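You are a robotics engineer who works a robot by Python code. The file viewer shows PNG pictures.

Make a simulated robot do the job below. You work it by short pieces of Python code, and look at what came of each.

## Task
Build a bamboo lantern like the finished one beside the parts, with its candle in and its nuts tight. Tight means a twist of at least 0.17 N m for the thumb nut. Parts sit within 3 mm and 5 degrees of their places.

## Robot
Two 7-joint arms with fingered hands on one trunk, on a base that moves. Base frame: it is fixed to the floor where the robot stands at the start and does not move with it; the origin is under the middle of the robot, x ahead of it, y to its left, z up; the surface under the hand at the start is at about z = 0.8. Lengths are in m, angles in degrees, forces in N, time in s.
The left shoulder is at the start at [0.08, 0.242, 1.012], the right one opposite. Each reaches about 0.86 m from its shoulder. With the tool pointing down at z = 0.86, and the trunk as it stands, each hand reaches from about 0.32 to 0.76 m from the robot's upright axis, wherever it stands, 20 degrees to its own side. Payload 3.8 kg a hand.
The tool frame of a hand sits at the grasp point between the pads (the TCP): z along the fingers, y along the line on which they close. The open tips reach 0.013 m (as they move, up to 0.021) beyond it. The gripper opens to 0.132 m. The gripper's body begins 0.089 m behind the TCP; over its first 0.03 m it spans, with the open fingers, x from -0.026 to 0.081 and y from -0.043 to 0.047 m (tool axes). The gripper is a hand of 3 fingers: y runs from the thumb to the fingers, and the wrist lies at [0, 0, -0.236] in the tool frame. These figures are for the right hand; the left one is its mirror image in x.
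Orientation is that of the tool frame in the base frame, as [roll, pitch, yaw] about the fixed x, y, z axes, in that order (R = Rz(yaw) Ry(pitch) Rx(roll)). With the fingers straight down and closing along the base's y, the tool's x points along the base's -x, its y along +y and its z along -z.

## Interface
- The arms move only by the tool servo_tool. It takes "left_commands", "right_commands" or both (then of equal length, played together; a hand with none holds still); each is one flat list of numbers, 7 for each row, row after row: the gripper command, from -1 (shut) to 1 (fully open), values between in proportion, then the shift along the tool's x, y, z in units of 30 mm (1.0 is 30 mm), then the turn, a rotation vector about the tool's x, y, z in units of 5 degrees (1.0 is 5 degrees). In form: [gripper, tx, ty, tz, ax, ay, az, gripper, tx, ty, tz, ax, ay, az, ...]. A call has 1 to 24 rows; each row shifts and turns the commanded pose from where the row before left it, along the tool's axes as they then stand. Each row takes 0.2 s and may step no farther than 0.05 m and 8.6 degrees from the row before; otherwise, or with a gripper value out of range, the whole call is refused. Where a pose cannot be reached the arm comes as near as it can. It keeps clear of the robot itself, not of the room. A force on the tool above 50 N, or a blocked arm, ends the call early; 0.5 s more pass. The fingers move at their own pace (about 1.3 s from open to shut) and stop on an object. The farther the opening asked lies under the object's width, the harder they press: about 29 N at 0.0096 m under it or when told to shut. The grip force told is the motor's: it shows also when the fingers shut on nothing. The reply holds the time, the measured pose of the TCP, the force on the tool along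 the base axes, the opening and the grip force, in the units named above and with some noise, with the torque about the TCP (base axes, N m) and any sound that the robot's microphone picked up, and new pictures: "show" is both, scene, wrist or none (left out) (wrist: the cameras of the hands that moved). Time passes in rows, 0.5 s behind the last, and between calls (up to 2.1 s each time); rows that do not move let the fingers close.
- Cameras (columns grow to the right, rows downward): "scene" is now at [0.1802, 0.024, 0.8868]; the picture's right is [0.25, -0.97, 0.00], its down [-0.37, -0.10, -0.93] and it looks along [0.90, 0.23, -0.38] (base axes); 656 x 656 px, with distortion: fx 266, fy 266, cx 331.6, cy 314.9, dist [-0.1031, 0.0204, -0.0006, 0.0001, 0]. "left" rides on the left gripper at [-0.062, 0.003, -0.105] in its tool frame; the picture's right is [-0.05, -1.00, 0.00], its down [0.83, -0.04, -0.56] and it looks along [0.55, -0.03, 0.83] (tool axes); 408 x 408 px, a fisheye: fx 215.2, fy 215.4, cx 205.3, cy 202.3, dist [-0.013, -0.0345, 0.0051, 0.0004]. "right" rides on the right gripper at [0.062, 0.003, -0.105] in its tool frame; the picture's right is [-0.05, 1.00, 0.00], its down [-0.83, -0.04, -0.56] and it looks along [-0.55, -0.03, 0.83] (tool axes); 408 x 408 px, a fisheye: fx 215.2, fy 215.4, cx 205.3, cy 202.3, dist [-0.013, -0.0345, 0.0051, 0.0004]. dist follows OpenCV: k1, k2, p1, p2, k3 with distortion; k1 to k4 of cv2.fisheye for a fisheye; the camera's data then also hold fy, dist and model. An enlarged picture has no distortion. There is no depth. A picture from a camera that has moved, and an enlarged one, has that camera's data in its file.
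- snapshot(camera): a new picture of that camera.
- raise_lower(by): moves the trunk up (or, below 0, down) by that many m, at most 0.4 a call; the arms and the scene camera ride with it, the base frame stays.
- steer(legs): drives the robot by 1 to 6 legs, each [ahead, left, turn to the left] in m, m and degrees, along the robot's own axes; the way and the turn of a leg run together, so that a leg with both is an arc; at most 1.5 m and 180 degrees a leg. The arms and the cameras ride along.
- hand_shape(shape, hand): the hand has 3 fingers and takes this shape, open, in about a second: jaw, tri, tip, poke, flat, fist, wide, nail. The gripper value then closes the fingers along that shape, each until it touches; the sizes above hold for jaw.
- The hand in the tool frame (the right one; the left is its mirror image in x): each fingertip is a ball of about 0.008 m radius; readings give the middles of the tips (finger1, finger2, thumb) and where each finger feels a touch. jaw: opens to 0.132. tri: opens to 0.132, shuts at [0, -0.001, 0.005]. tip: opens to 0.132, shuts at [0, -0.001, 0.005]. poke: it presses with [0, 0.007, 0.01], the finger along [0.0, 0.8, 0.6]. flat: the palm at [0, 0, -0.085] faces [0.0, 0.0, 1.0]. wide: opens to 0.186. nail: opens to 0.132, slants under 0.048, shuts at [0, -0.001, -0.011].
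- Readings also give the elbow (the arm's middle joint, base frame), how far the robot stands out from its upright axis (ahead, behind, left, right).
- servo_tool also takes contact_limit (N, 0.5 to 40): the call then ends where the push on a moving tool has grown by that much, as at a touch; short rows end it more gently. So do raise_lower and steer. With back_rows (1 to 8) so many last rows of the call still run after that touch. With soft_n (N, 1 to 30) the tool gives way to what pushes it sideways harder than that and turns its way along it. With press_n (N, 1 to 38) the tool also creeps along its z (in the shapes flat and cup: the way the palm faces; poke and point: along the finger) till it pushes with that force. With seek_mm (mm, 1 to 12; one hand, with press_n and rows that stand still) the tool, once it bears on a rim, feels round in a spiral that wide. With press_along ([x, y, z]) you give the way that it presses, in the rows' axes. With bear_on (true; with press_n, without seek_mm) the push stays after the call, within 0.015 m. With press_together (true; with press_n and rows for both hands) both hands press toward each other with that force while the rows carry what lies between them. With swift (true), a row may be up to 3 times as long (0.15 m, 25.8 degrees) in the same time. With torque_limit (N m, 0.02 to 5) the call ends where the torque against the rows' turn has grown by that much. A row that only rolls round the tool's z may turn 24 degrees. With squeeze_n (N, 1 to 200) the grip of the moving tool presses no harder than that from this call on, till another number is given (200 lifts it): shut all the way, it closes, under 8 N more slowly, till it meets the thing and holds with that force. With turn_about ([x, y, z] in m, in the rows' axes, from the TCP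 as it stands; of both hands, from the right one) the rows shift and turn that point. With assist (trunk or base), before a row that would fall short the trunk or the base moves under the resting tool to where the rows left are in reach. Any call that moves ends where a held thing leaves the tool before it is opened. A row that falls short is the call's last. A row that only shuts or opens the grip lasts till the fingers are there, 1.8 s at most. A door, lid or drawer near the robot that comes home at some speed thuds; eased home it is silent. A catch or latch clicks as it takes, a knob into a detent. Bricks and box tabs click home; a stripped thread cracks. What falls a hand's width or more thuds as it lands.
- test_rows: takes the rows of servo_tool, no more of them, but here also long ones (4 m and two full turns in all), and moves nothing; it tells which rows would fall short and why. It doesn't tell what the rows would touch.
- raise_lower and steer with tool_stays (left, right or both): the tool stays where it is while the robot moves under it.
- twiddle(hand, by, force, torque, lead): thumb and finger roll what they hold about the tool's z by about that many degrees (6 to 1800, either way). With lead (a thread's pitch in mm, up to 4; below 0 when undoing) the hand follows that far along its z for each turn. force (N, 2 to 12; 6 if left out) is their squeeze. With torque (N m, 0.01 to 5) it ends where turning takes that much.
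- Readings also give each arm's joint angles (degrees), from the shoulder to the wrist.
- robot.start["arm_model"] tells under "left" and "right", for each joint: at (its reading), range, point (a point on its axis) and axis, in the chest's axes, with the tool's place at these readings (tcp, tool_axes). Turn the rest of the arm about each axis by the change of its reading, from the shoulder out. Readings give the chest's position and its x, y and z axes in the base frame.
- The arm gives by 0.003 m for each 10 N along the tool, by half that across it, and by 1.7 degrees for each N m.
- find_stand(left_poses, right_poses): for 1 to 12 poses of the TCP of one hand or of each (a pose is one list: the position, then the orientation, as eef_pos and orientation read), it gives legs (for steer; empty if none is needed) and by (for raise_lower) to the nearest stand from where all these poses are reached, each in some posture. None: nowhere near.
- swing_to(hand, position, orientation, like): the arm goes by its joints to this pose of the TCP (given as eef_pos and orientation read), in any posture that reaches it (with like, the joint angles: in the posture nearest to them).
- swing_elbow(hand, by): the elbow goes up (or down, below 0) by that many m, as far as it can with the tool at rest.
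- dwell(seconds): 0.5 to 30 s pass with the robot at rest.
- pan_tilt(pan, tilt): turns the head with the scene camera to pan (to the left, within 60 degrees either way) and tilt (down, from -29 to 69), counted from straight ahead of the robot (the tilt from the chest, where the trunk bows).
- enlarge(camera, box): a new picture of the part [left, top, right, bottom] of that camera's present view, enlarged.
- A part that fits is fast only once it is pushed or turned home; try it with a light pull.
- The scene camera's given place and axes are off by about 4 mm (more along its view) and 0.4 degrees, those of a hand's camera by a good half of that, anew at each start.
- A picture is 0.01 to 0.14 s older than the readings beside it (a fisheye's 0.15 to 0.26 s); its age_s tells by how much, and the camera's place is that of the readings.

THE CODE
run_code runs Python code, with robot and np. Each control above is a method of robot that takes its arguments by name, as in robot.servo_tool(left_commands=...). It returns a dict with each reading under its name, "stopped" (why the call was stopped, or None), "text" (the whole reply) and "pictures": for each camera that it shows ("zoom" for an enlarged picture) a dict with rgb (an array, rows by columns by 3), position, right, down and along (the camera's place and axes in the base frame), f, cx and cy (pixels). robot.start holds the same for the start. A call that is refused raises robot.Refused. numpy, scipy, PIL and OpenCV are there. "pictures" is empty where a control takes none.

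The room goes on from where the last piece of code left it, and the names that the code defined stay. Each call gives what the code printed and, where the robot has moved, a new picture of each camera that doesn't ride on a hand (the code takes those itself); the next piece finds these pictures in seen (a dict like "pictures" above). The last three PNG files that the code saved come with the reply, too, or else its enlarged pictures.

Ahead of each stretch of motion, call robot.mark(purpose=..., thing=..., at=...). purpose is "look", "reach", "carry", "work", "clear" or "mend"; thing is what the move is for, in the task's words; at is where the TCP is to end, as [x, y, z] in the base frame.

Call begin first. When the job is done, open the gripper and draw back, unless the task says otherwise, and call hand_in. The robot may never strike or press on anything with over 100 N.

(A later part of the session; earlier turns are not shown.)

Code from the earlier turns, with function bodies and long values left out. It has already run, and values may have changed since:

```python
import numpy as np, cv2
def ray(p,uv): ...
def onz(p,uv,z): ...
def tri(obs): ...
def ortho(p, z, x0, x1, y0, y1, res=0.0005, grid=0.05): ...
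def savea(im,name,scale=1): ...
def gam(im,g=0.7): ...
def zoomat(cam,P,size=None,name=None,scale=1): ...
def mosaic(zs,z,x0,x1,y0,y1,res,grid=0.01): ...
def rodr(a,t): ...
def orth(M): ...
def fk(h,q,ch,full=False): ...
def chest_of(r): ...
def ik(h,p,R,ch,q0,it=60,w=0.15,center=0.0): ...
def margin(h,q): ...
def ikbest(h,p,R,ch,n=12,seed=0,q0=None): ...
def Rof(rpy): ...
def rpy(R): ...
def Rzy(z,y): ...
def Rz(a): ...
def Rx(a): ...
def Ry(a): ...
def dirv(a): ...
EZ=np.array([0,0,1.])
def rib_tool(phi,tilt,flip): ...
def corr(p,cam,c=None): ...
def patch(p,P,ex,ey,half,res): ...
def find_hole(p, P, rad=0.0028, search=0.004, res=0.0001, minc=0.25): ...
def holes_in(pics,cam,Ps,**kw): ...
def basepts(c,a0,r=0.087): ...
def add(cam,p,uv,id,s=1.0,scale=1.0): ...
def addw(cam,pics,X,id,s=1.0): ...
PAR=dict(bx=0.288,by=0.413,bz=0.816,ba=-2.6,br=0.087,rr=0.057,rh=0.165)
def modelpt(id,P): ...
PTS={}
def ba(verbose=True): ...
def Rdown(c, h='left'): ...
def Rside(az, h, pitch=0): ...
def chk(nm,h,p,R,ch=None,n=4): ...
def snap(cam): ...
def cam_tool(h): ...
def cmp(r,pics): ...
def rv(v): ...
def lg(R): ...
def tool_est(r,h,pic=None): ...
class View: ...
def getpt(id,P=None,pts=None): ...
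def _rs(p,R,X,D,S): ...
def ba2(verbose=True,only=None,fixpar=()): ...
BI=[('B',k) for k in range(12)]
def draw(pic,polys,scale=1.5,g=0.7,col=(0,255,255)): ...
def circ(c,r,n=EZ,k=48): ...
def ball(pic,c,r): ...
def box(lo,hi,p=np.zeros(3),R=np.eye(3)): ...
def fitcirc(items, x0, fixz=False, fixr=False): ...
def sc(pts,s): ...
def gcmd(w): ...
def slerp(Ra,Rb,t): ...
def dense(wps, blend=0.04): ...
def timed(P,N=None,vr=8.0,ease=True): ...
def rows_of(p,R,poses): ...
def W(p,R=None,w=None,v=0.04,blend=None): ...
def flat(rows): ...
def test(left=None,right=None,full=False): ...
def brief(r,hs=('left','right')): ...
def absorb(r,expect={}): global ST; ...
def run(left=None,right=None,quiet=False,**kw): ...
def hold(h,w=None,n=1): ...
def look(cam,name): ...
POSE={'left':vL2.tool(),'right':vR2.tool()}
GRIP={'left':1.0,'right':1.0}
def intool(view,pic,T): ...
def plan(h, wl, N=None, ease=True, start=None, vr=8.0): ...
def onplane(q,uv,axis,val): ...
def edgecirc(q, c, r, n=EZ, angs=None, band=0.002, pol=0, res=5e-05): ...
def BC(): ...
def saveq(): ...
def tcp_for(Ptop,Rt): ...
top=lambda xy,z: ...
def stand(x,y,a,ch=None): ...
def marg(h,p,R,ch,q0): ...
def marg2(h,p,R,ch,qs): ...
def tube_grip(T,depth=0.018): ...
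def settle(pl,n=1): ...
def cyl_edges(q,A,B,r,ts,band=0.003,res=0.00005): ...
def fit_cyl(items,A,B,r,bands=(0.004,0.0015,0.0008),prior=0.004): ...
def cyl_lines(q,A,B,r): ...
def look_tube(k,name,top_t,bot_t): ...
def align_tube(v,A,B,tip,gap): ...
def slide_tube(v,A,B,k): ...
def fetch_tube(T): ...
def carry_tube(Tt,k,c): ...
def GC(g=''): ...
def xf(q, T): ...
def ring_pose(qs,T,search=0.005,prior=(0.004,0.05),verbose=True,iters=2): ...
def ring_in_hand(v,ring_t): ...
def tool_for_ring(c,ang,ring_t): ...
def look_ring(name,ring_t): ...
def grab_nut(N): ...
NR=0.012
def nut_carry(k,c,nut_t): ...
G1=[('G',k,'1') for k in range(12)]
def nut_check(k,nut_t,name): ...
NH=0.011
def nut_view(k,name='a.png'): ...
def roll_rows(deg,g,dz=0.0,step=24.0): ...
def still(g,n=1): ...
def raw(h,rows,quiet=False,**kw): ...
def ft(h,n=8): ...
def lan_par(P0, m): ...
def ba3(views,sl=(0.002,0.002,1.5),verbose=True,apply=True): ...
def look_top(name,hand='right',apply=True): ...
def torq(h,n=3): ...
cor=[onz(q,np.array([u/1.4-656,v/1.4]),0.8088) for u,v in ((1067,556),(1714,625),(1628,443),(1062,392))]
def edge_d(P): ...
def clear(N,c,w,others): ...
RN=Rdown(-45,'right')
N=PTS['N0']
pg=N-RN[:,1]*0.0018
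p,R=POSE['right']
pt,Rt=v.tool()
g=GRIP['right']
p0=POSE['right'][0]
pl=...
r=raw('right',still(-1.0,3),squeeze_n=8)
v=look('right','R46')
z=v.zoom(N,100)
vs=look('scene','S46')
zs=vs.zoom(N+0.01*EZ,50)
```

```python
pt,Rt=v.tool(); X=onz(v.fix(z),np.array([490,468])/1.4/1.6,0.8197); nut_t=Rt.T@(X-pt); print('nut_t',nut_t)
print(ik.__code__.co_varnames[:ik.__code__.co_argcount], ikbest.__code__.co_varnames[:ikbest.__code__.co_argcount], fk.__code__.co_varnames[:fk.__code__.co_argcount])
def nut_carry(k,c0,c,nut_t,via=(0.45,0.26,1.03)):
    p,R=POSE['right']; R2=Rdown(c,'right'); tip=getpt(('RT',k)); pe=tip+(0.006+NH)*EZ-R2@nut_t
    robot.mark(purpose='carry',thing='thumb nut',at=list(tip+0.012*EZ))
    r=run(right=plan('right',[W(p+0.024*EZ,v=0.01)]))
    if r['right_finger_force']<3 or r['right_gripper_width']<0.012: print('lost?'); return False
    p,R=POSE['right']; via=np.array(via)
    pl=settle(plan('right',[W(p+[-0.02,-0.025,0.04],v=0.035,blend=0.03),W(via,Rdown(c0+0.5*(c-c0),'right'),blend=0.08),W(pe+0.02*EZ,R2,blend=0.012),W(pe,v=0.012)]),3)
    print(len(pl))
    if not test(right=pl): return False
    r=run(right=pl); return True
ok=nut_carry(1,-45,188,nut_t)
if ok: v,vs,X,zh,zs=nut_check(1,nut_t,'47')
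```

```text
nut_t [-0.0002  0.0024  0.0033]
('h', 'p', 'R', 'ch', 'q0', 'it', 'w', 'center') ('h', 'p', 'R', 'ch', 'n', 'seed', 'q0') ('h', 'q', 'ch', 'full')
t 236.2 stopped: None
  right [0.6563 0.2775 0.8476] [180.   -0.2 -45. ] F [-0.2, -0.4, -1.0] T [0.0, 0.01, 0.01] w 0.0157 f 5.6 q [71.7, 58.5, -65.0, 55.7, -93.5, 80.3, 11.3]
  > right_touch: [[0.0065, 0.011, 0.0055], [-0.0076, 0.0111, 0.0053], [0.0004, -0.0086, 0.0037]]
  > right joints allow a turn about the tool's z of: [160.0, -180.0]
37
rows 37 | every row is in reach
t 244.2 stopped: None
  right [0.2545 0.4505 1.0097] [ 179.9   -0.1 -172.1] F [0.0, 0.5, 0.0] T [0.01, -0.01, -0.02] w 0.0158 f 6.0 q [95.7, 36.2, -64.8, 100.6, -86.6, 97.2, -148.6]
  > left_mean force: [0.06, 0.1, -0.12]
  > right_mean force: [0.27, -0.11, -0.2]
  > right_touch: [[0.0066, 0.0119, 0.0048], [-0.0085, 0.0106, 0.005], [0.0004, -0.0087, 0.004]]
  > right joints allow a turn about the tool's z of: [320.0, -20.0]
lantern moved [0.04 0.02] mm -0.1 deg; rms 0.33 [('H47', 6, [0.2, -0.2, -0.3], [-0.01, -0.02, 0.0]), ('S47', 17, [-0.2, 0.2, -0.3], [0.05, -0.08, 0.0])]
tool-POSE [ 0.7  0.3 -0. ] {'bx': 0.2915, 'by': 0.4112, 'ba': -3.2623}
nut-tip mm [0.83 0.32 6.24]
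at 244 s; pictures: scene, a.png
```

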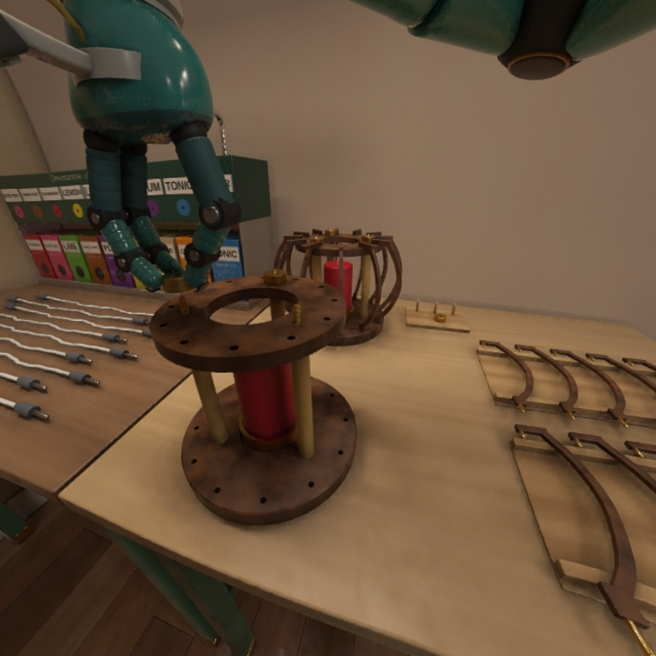

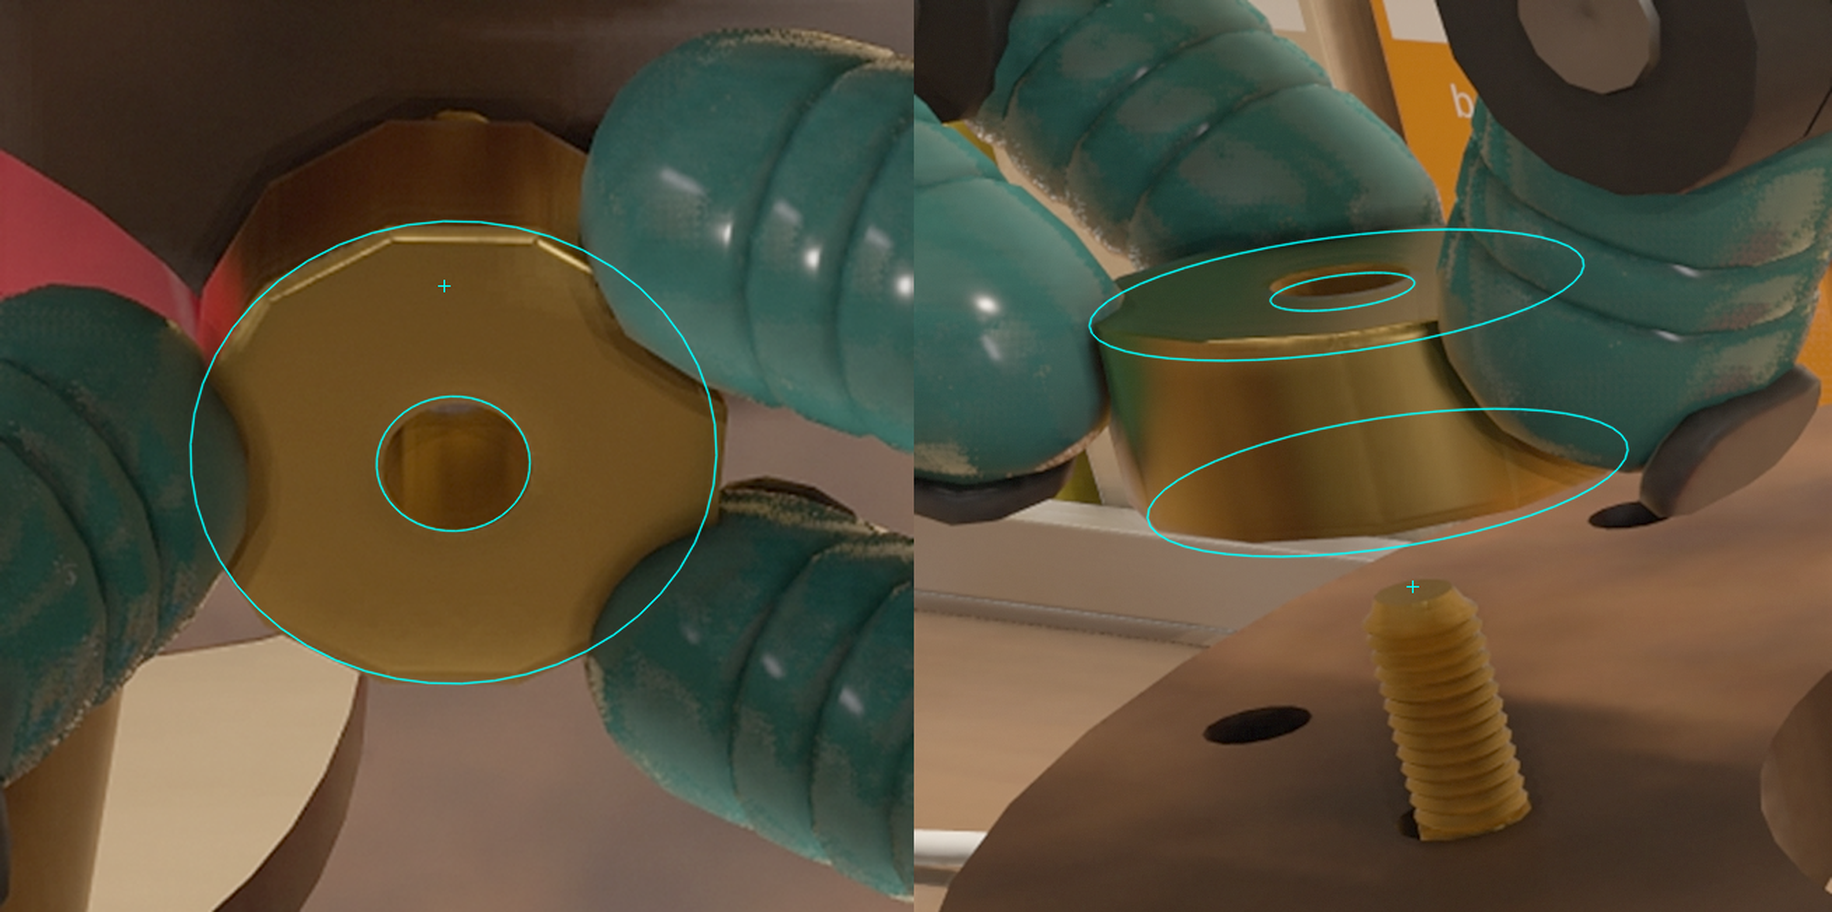

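```python
nut_t=nut_t+np.array([0,0.0003,-0.0004])
def nut_down(k,dxy):
    p,R=POSE['right']; q=p+np.array([dxy[0],dxy[1],0]); g=GRIP['right']
    zs=[p[2]-0.002]+list(np.arange(p[2]-0.005,0.9955,-0.004))+[0.9945,0.993,0.992,0.991,0.990]
    return run(right=[(np.array([q[0],q[1],z]),R,g) for z in zs],contact_limit=2.5)
r=nut_down(1,(-0.0008,-0.0006))
v,vs=look_top('48'); pt,Rt=v.tool(); print(pt, 'rod in tool mm',(Rt.T@(getpt(('RT',1))-pt)*1000).round(2), rpy(Rt))
nut_view(1)
t=[float(x) for q in roll_rows(312,-1.0,dz=0.0009) for x in q]
try: print(robot.test_rows(right_commands=t,turn_about=[0,0.0027,0])['text'][:200])
except Exception as e: print(e)
```

```text
t 246.7 stopped: stopped in row 9 (right hand): the force on the tool changed by as much as was asked; the commanded pose now lies on the row's line, as far along as the tool got
  right [0.2543 0.4504 0.9926] [ 179.8   -0.2 -172.1] F [-0.8, 0.2, 0.7] T [0.0, -0.01, 0.01] w 0.0153 f 6.3 q [94.1, 35.9, -65.9, 101.1, -88.3, 95.8, -148.4]
  > right_touch: [[0.0068, 0.0122, 0.0047], [-0.0078, 0.0107, 0.0045], [0.0, -0.0081, 0.0038]]
  > right joints allow a turn about the tool's z of: [320.0, -20.0]
  > stopped in row 9 (right hand): the force on the tool changed by as much as was asked; the commanded pose now lies on the row's line, as far along as the tool got
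lantern moved [ 0.08 -0.01] mm 0.01 deg; rms 0.31 [('H48', 5, [0.1, -0.2, -0.1], [0.01, -0.02, -0.02]), ('S48', 16, [-0.1, 0.2, -0.3], [0.04, -0.09, 0.01])]
tool-POSE [ 0.3 -0.  -0.6] {'bx': 0.2916, 'by': 0.4112, 'ba': -3.2502}
[0.2547 0.4504 0.992 ] rod in tool mm [-0.02  2.55  2.8 ] [ 179.8291   -0.1724 -172.1218]
every row is in reach
right fingertips at the last pose, as now bent (base frame): [[0.236, 0.45, 0.986], [0.25, 0.47, 0.986], [0.269, 0.442, 0.987]]
at 247 s; pictures: scene, a.png
```

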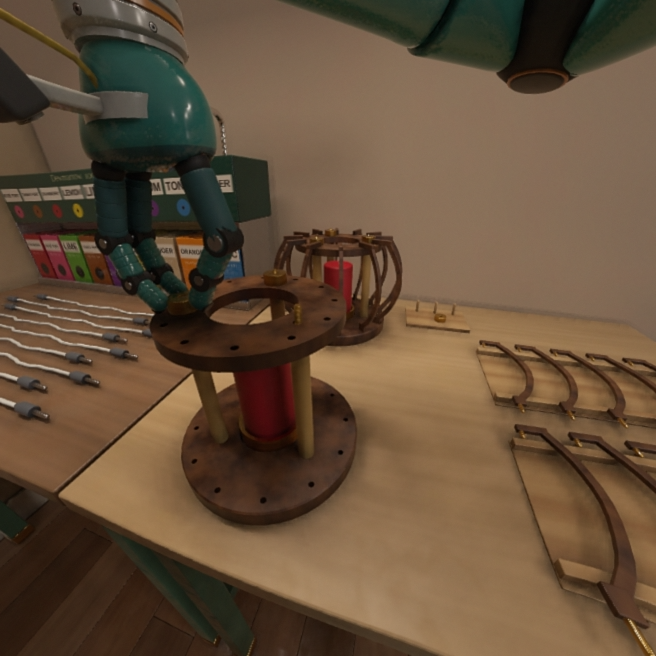

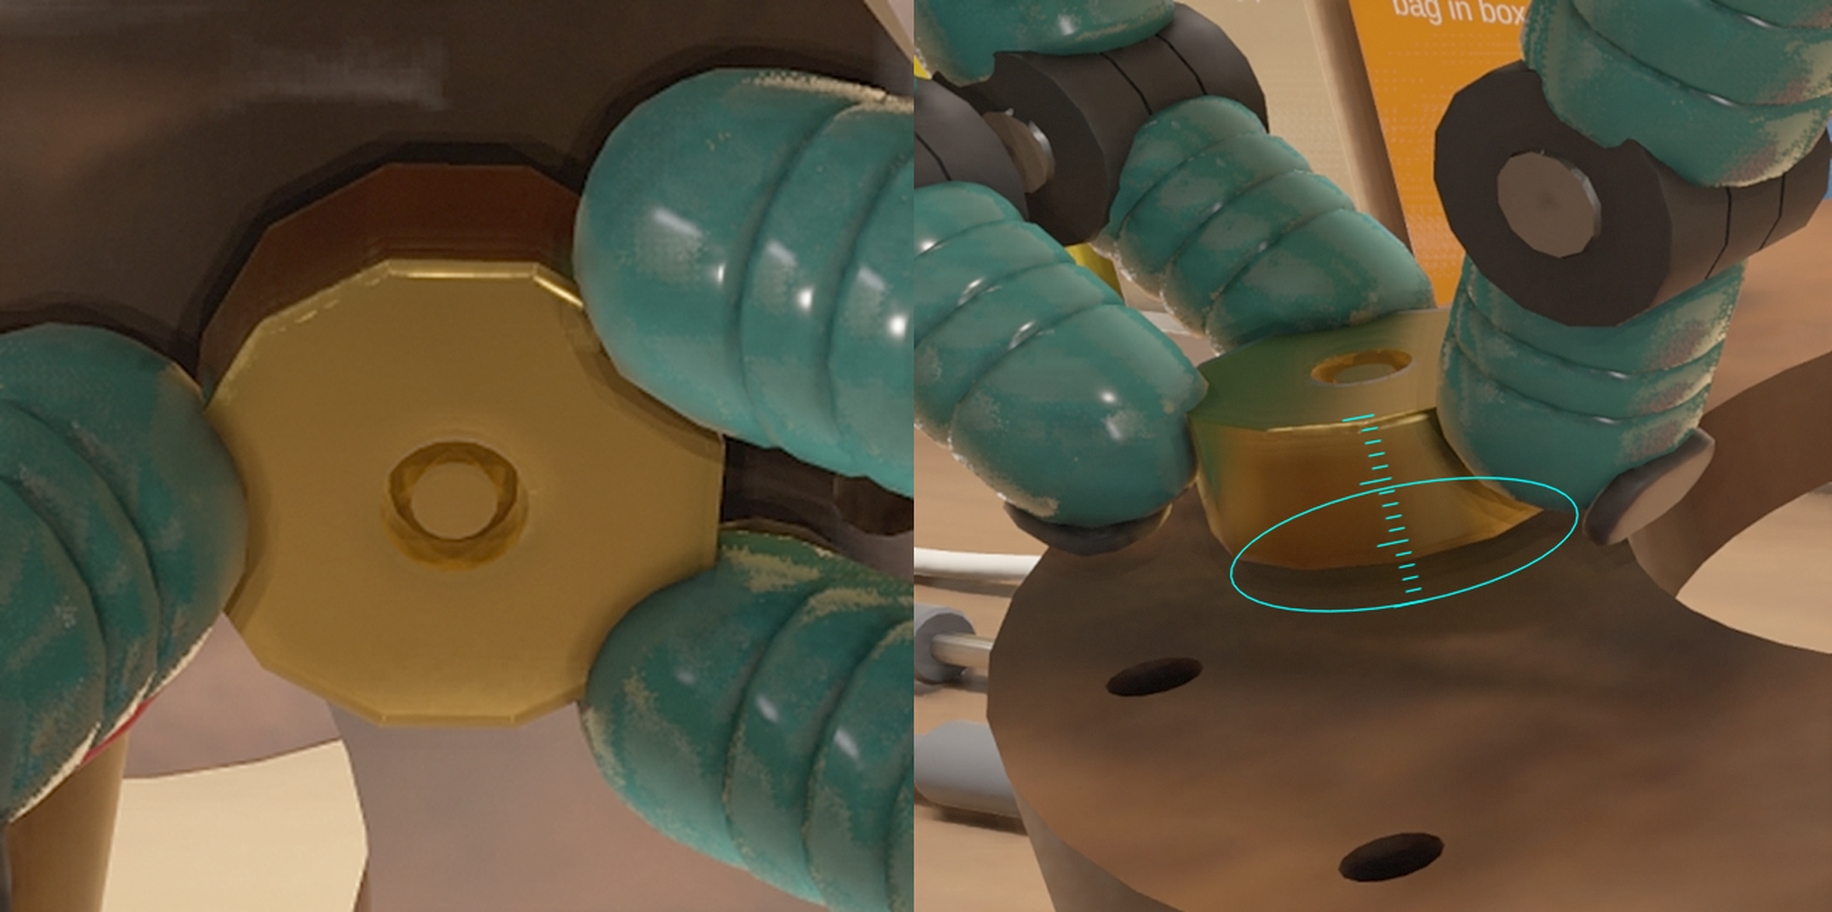

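```python
def raw(h,rows,quiet=False,**kw):
    p,R=POSE[h]; a=np.array(kw.get('turn_about',[0,0,0]),float); c=p+R@a
    for q in rows:
        c=c+R@np.array(q[1:4])*0.03; R=R@rv(np.radians(np.array(q[4:7],float)*5))
    p=c-R@a
    r=robot.servo_tool(**{h+'_commands':[float(x) for q in rows for x in q]},**kw)
    GRIP[h]=rows[-1][0]
    absorb(r,{h:None} if r['stopped'] else {h:(p,R)})
    if not quiet: brief(r,(h,))
    return r
def rodcheck(k,name):
    v,vs=look_top(name); pt,Rt=v.tool(); d=getpt(('RT',k))-pt; print(pt, 'rod in tool mm',(Rt.T@d*1000).round(2),'world',(d*1000).round(2), rpy(Rt)); nut_view(k); return pt,Rt,d
robot.mark(purpose='work',thing='thumb nut',at=[0.254,0.453,0.989])
r=raw('right',roll_rows(312,-1.0,dz=0.0013),torque_limit=0.15,turn_about=[0,0.00255,0])
pt,Rt,d=rodcheck(1,'49')
```

```text
t 249.8 stopped: None
  right [0.256  0.4515 0.9912] [ 179.7    0.1 -124.2] F [0.2, -0.6, 1.6] T [0.01, 0.01, 0.03] w 0.0156 f 6.5 q [97.3, 37.2, -70.4, 101.0, -85.9, 91.9, 163.2]
  > right_touch: [[0.0067, 0.0127, 0.0033], [-0.0085, 0.0113, 0.0055], [0.0014, -0.0093, 0.0039]]
  > right joints allow a turn about the tool's z of: [10.0, -330.0]
lantern moved [ 0.66 -2.47] mm -0.05 deg; rms 0.59 [('H49', 1, [-0.7, 3.0, 0.9], [0.01, -0.01, 0.03]), ('S49', 16, [0.5, -2.1, -0.3], [0.03, -0.09, -0.03])]
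tool-POSE [-0.7  2.7  0.6] {'bx': 0.2923, 'by': 0.4087, 'ba': -3.2997}
[0.2553 0.4542 0.9918] rod in tool mm [ 3.22 -1.88  2.64] world [-0.26 -3.71 -2.65] [ 179.7888    0.0856 -124.1333]
at 250 s; pictures: scene, a.png
```

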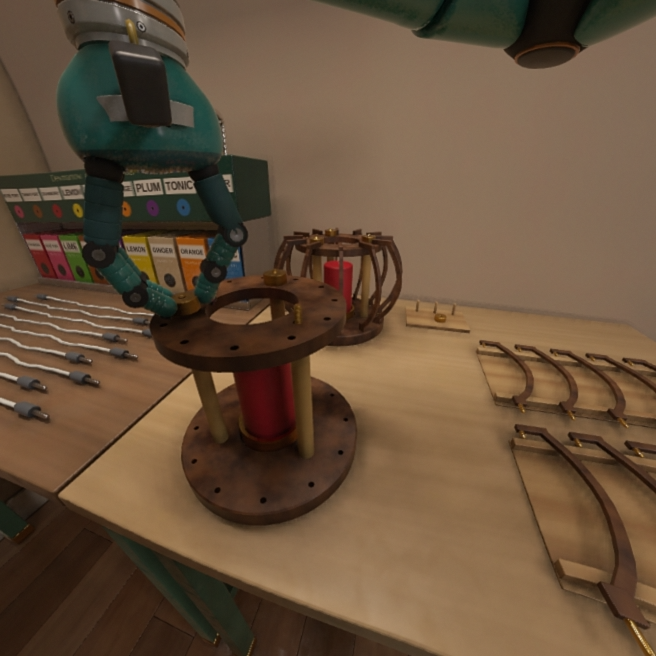

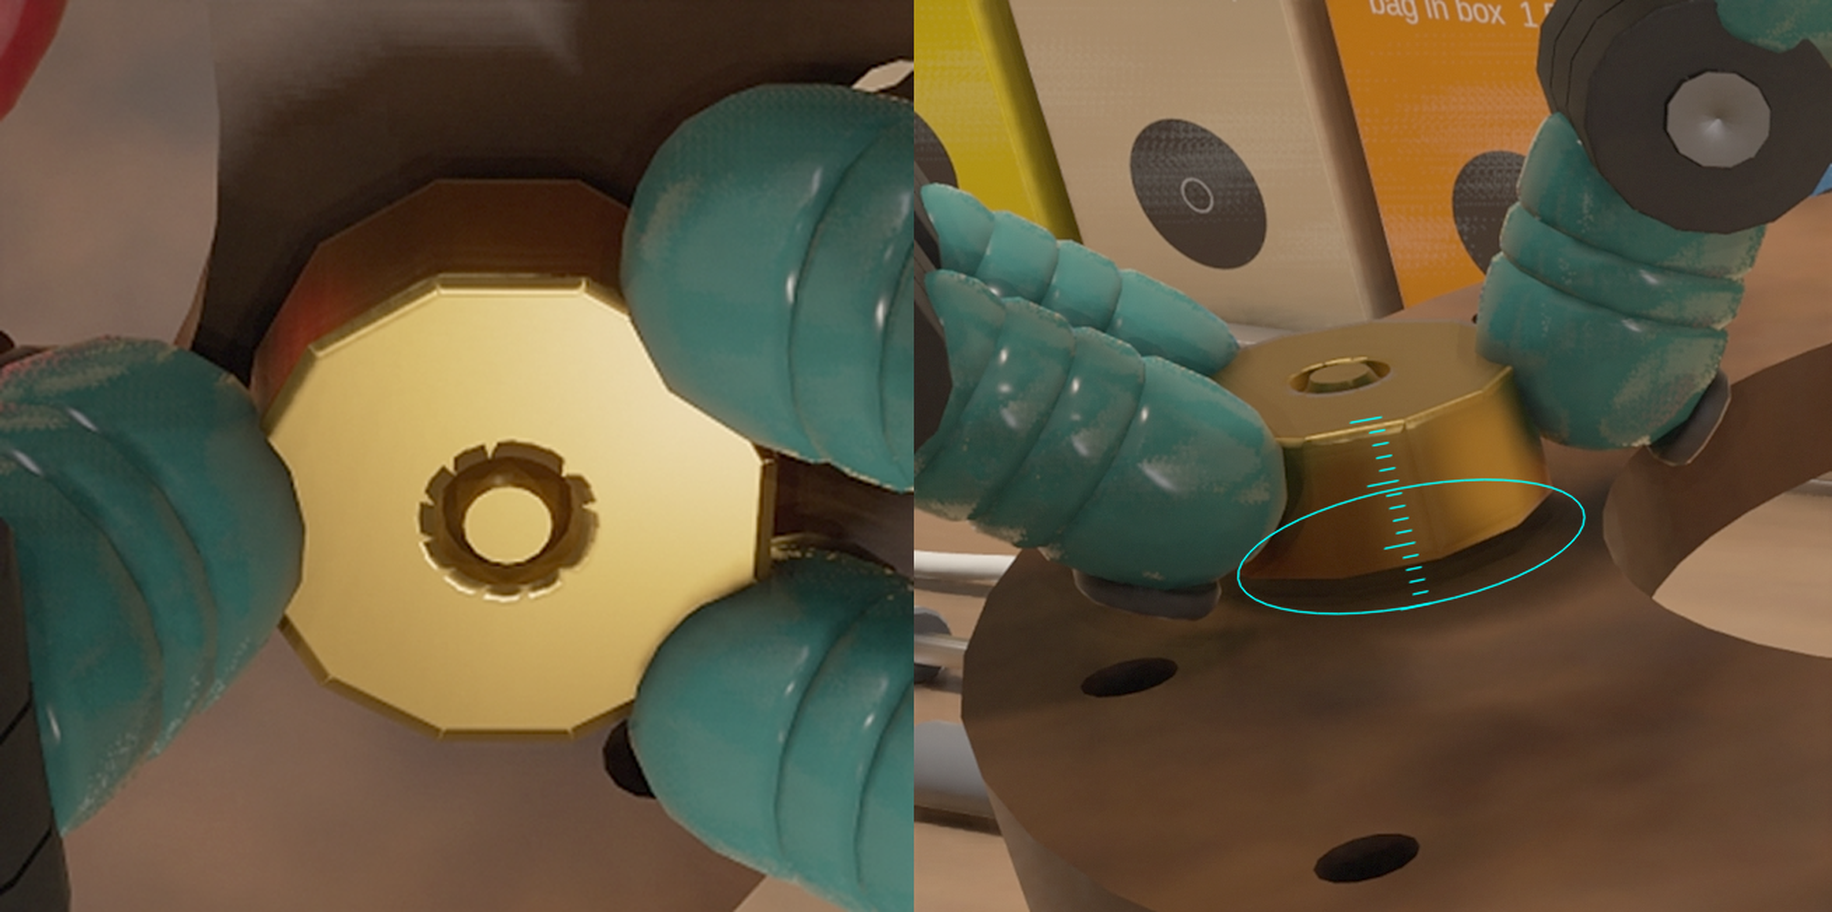

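```python
def look_top(name,hand='right',apply=True,usehand=True):
    vs=look('scene','S'+name); zs=[vs.zoom(BC()+0.07*dirv(a)) for a in (120,180,240,300)]+[vs.zoom(GC('1')+0.06*dirv(a)) for a in (0,90,180,240,300)]; n2=vs.holes(BI,search=0.005); n3=vs.holes(G1,sig=0.8,search=0.005)
    ba3([vs],sl=(0.004,0.004,2),apply=apply)
    v=look(hand,'H'+name); v.loose=1.5
    if usehand:
        zs=[v.zoom(GC('1')+0.07*dirv(a),80) for a in range(0,360,60)]; n1=v.holes(G1,search=0.004)
        if n1>=3: ba3([v],sl=(1e-6,1e-6,1e-4),apply=False)
        else: v.obs=[]
    print('tool-POSE',((v.tool()[0]-POSE[hand][0])*1000).round(1),{k:round(PAR[k],4) for k in ('bx','by','ba')})
    return v,vs
pt,Rt,d=rodcheck(1,'49')
```

```text
lantern moved [-0.58  2.03] mm 0.04 deg; rms 0.37 [('S49', 15, [0.0, -0.1, -0.3], [0.04, -0.08, -0.0])]
tool-POSE [-0.  -0.2 -0.2] {'bx': 0.2917, 'by': 0.4108, 'ba': -3.2627}
[0.256  0.4513 0.9909] rod in tool mm [-0.15  1.99  1.79] world [-1.56  1.25 -1.78] [ 179.7876    0.0749 -124.1635]
at 250 s; pictures: a.png
```

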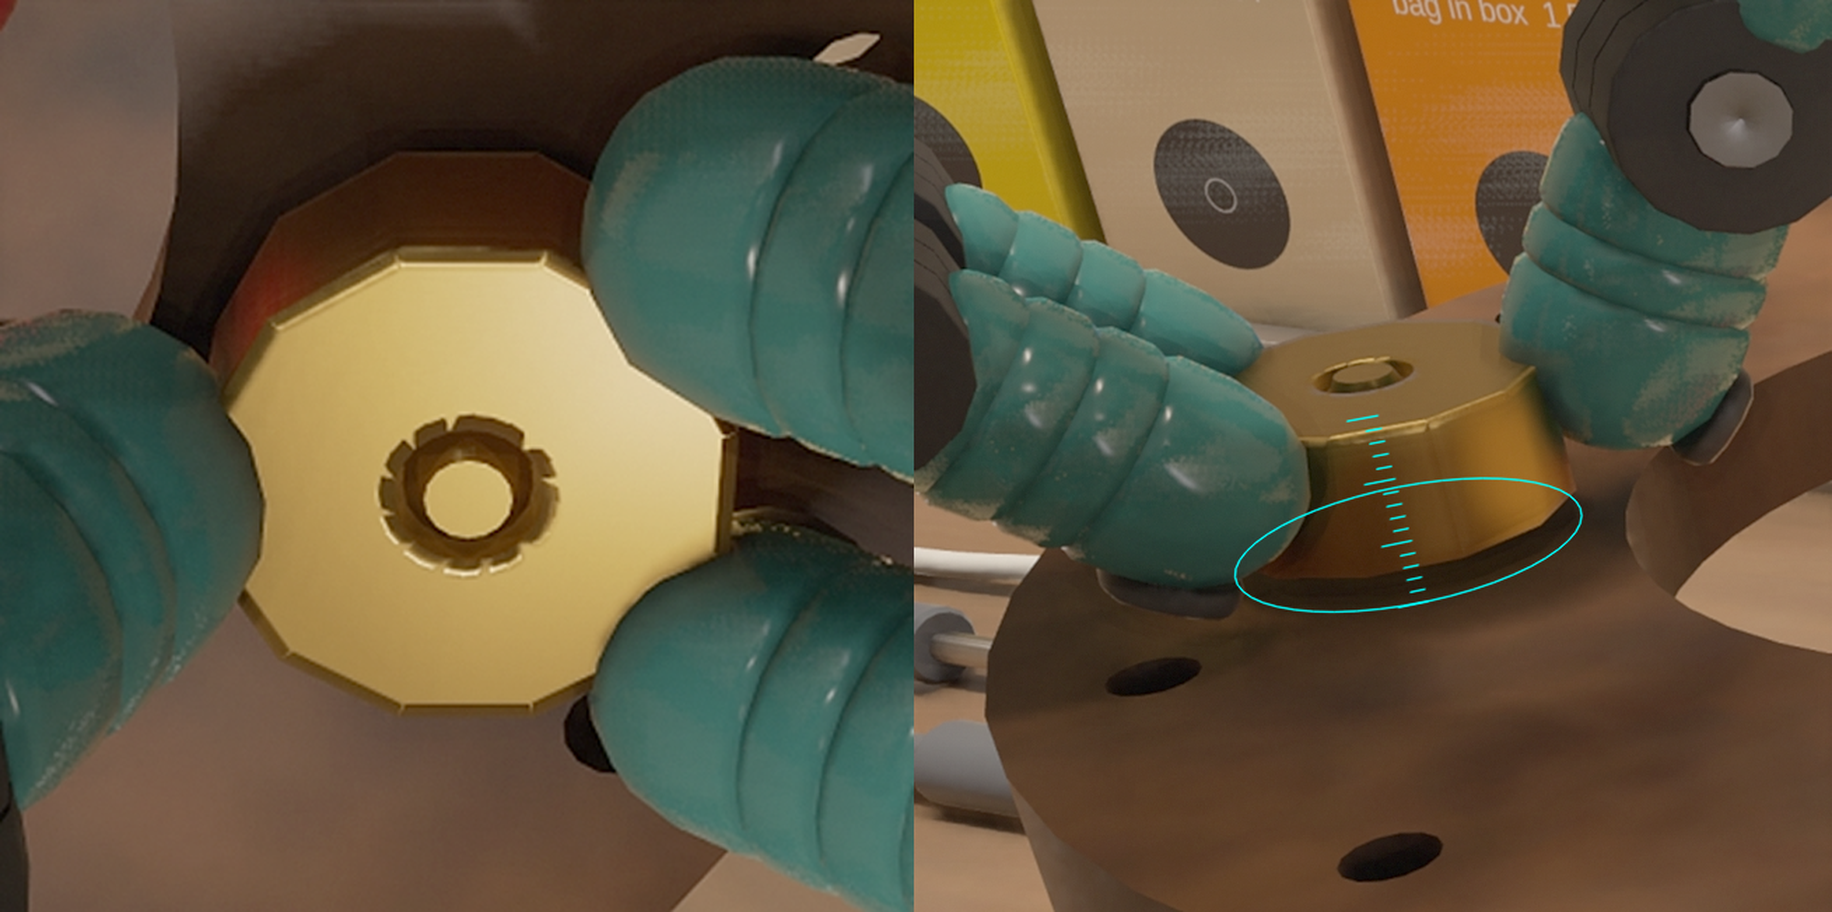

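```python
def stroke(ta,dz,deg=312,back=312,sq=5,tl=0.12,step=24,dzb=0.0):
    g=gcmd(0.029)
    r=raw('right',still(g,1)+roll_rows(-back,g,dz=dzb),quiet=True,turn_about=ta)
    if r['stopped']: print(r['stopped']); return r
    return raw('right',still(-1.0,1)+roll_rows(deg,-1.0,dz=dz,step=step),squeeze_n=sq,torque_limit=tl,turn_about=ta)
ta=[-0.0001,0.0021,0]
for i in range(2):
    r=stroke(ta,0.00087)
    if r['stopped']: break
pt,Rt,d=rodcheck(1,'50')
```

```text
t 257.7 stopped: None
  right [0.2556 0.4513 0.9904] [-180.     0.1 -124. ] F [-0.1, -1.1, 0.4] T [0.03, -0.01, 0.02] w 0.0145 f 5.5 q [96.8, 36.8, -69.7, 100.9, -86.5, 92.8, 163.2]
  > right_touch: [[0.0072, 0.0136, 0.0065], [-0.0076, 0.0113, 0.0045], [0.001, -0.0092, 0.0045]]
  > right joints allow a turn about the tool's z of: [10.0, -330.0]
t 265.7 stopped: None
  right [0.2557 0.4512 0.9887] [-180.     0.1 -124.2] F [3.3, -1.1, 9.5] T [-0.01, -0.56, 0.03] w 0.0125 f 4.6 q [96.1, 36.8, -69.4, 101.1, -87.0, 92.9, 163.6]
  > right joints allow a turn about the tool's z of: [10.0, -330.0]
lantern moved [ 0.16 -0.11] mm 0.04 deg; rms 0.58 [('S50', 15, [-0.0, 0.0, -0.3], [-0.02, -0.13, 0.0])]
lantern moved [-0. -0.] mm -0.0 deg; rms 0.84 [('H50', 5, [0.6, 0.2, 0.6], [-0.15, 0.02, 0.25])]
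tool-POSE [ 1.3 -0.  -1. ] {'bx': 0.2918, 'by': 0.4106, 'ba': -3.2255}
[0.257  0.4511 0.9877] rod in tool mm [ 0.36  2.76 -1.44] world [-2.49  1.25  1.43] [-179.9054   -0.0588 -124.1138]
at 266 s; pictures: scene, a.png
```

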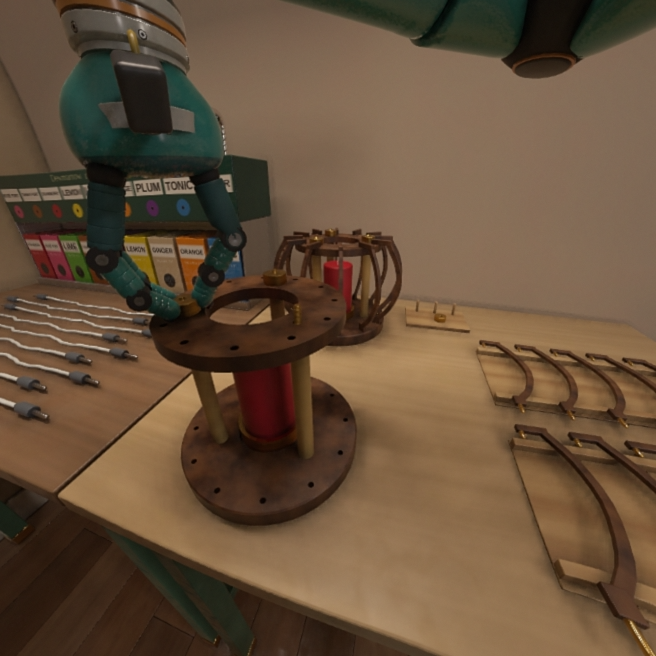

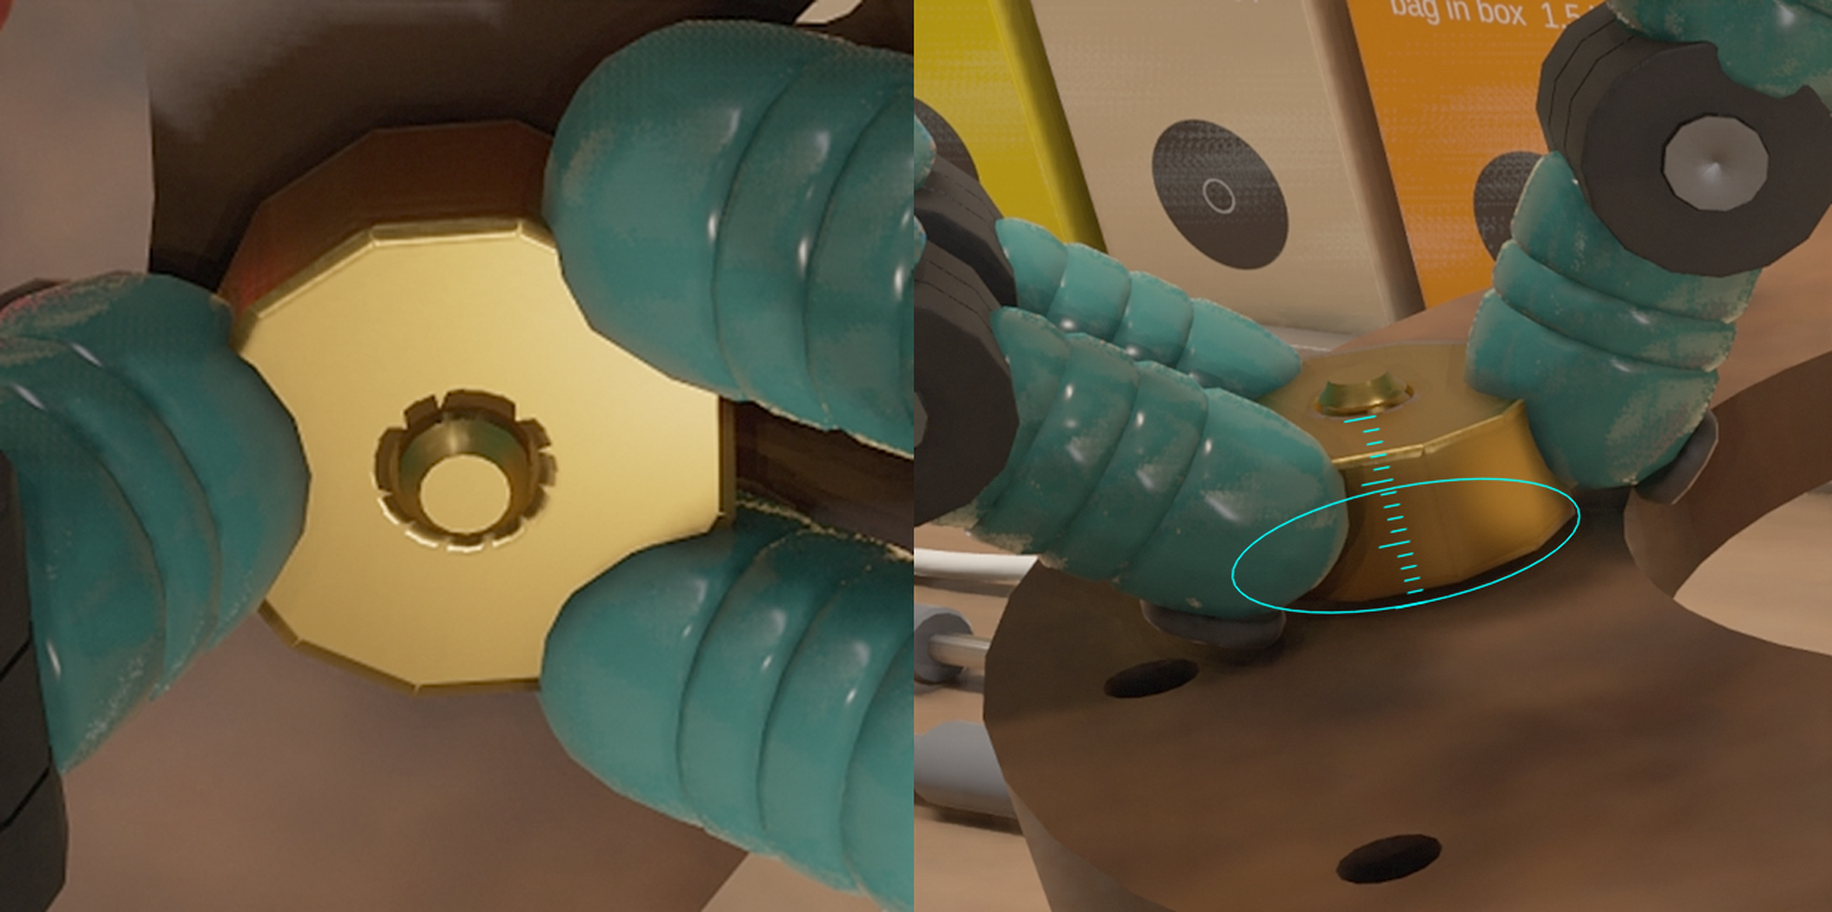

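```python
r=robot.dwell(seconds=0.6); absorb(r); brief(r,('right',)); print(r['right_fingertips']); pt,Rt,d=rodcheck(1,'51')
```

```text
t 266.4 stopped: None
  right [0.2557 0.4512 0.9886] [-180.     0.1 -124.2] F [1.1, -0.4, 0.2] T [0.01, 0.0, 0.0] w 0.012 f 5.1 q [96.1, 36.8, -69.4, 101.1, -87.0, 92.9, 163.4]
  > left_mean force: [-0.24, 0.0, 0.0]
  > right_mean force: [1.78, -0.02, -0.14]
  > right_touch: [[0.0071, 0.0121, 0.0115], [-0.0088, 0.0112, 0.0084], [0.0003, -0.0086, 0.0028]]
[[0.0112, 0.013, 0.0035], [-0.0121, 0.013, 0.0051], [0.0002, -0.0127, 0.0032]]
lantern moved [-0.04 -0.03] mm -0.0 deg; rms 0.58 [('S51', 15, [0.0, 0.0, -0.4], [-0.03, -0.13, 0.0])]
lantern moved [-0.  0.] mm 0.0 deg; rms 0.32 [('H51', 5, [0.9, -0.2, 0.4], [0.02, -0.04, -0.07])]
tool-POSE [ 1.  -0.3 -1. ] {'bx': 0.2918, 'by': 0.4106, 'ba': -3.2287}
[0.2567 0.4508 0.9876] rod in tool mm [-0.05  2.68 -1.59] world [-2.19  1.55  1.59] [ 179.9632    0.1247 -124.2366]
at 266 s; pictures: scene, a.png
```

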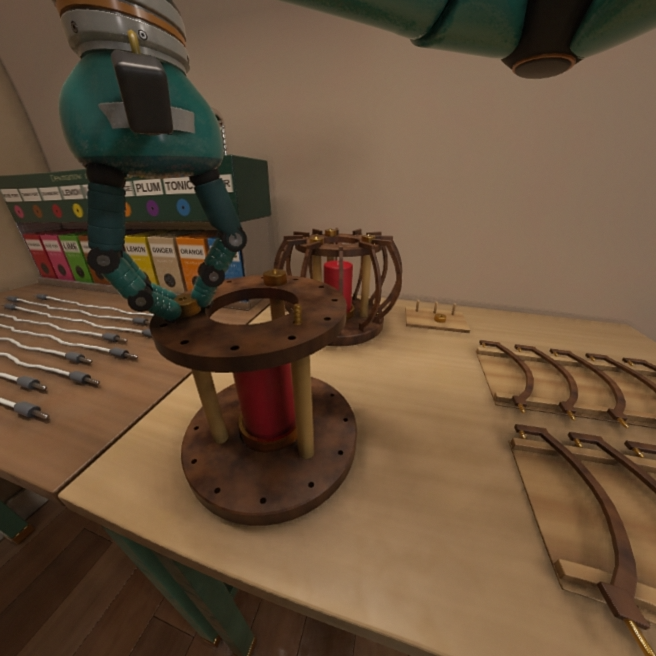

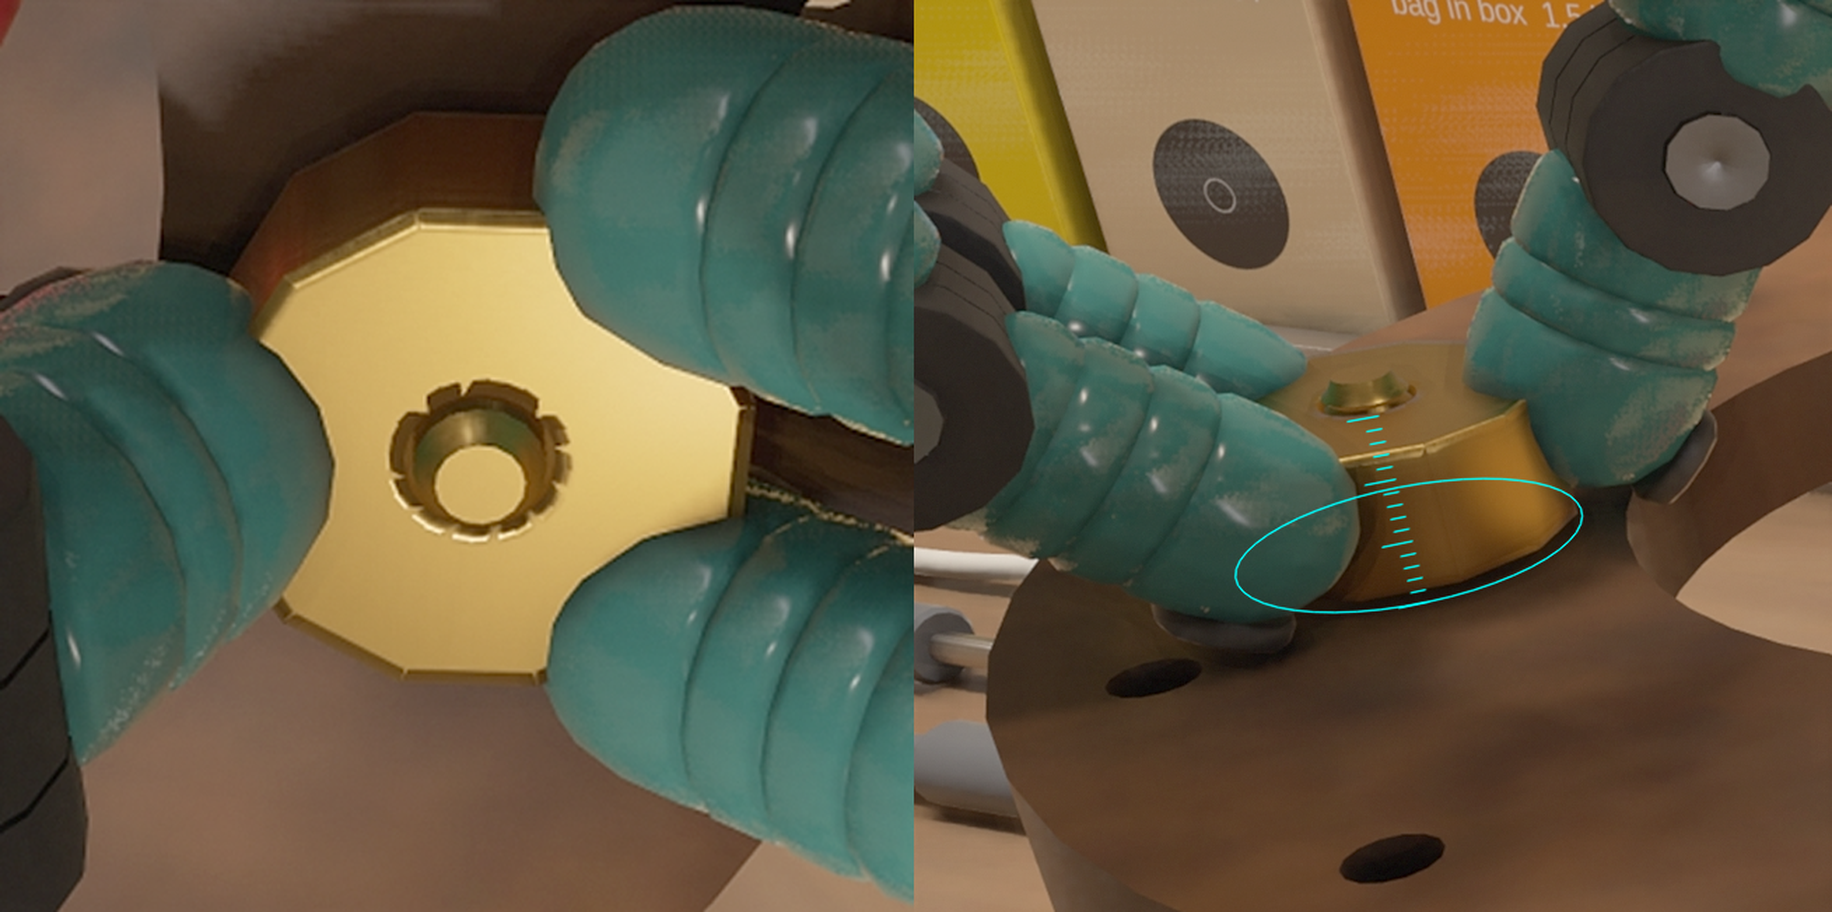

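```python
ta=[-0.0001,0.0024,0]
r=stroke(ta,0.0005,dzb=-0.0011)
pt,Rt,d=rodcheck(1,'52')
```

```text
t 274.6 stopped: None
  right [0.2563 0.4517 0.9893] [-179.9   -0.1 -124.3] F [-1.2, 1.7, -0.3] T [-0.02, 0.0, 0.05] w 0.0175 f 5.0 q [96.4, 36.6, -69.4, 100.6, -86.7, 93.1, 163.3]
  > right_touch: [[0.0074, 0.0132, 0.0047], [-0.0076, 0.0103, 0.0055], [0.0014, -0.0092, 0.004]]
  > right joints allow a turn about the tool's z of: [10.0, -330.0]
lantern moved [0.09 0.45] mm -0.28 deg; rms 0.56 [('S52', 15, [-0.0, -0.0, -0.3], [-0.03, -0.13, 0.0])]
tool-POSE [ 1.   0.5 -0.1] {'bx': 0.2919, 'by': 0.4111, 'ba': -3.5076}
[0.2573 0.4522 0.9891] rod in tool mm [ 0.76  2.55 -0.04] world [-2.53  0.81  0.03] [-179.7928   -0.129  -124.3889]
at 275 s; pictures: scene, a.png
```

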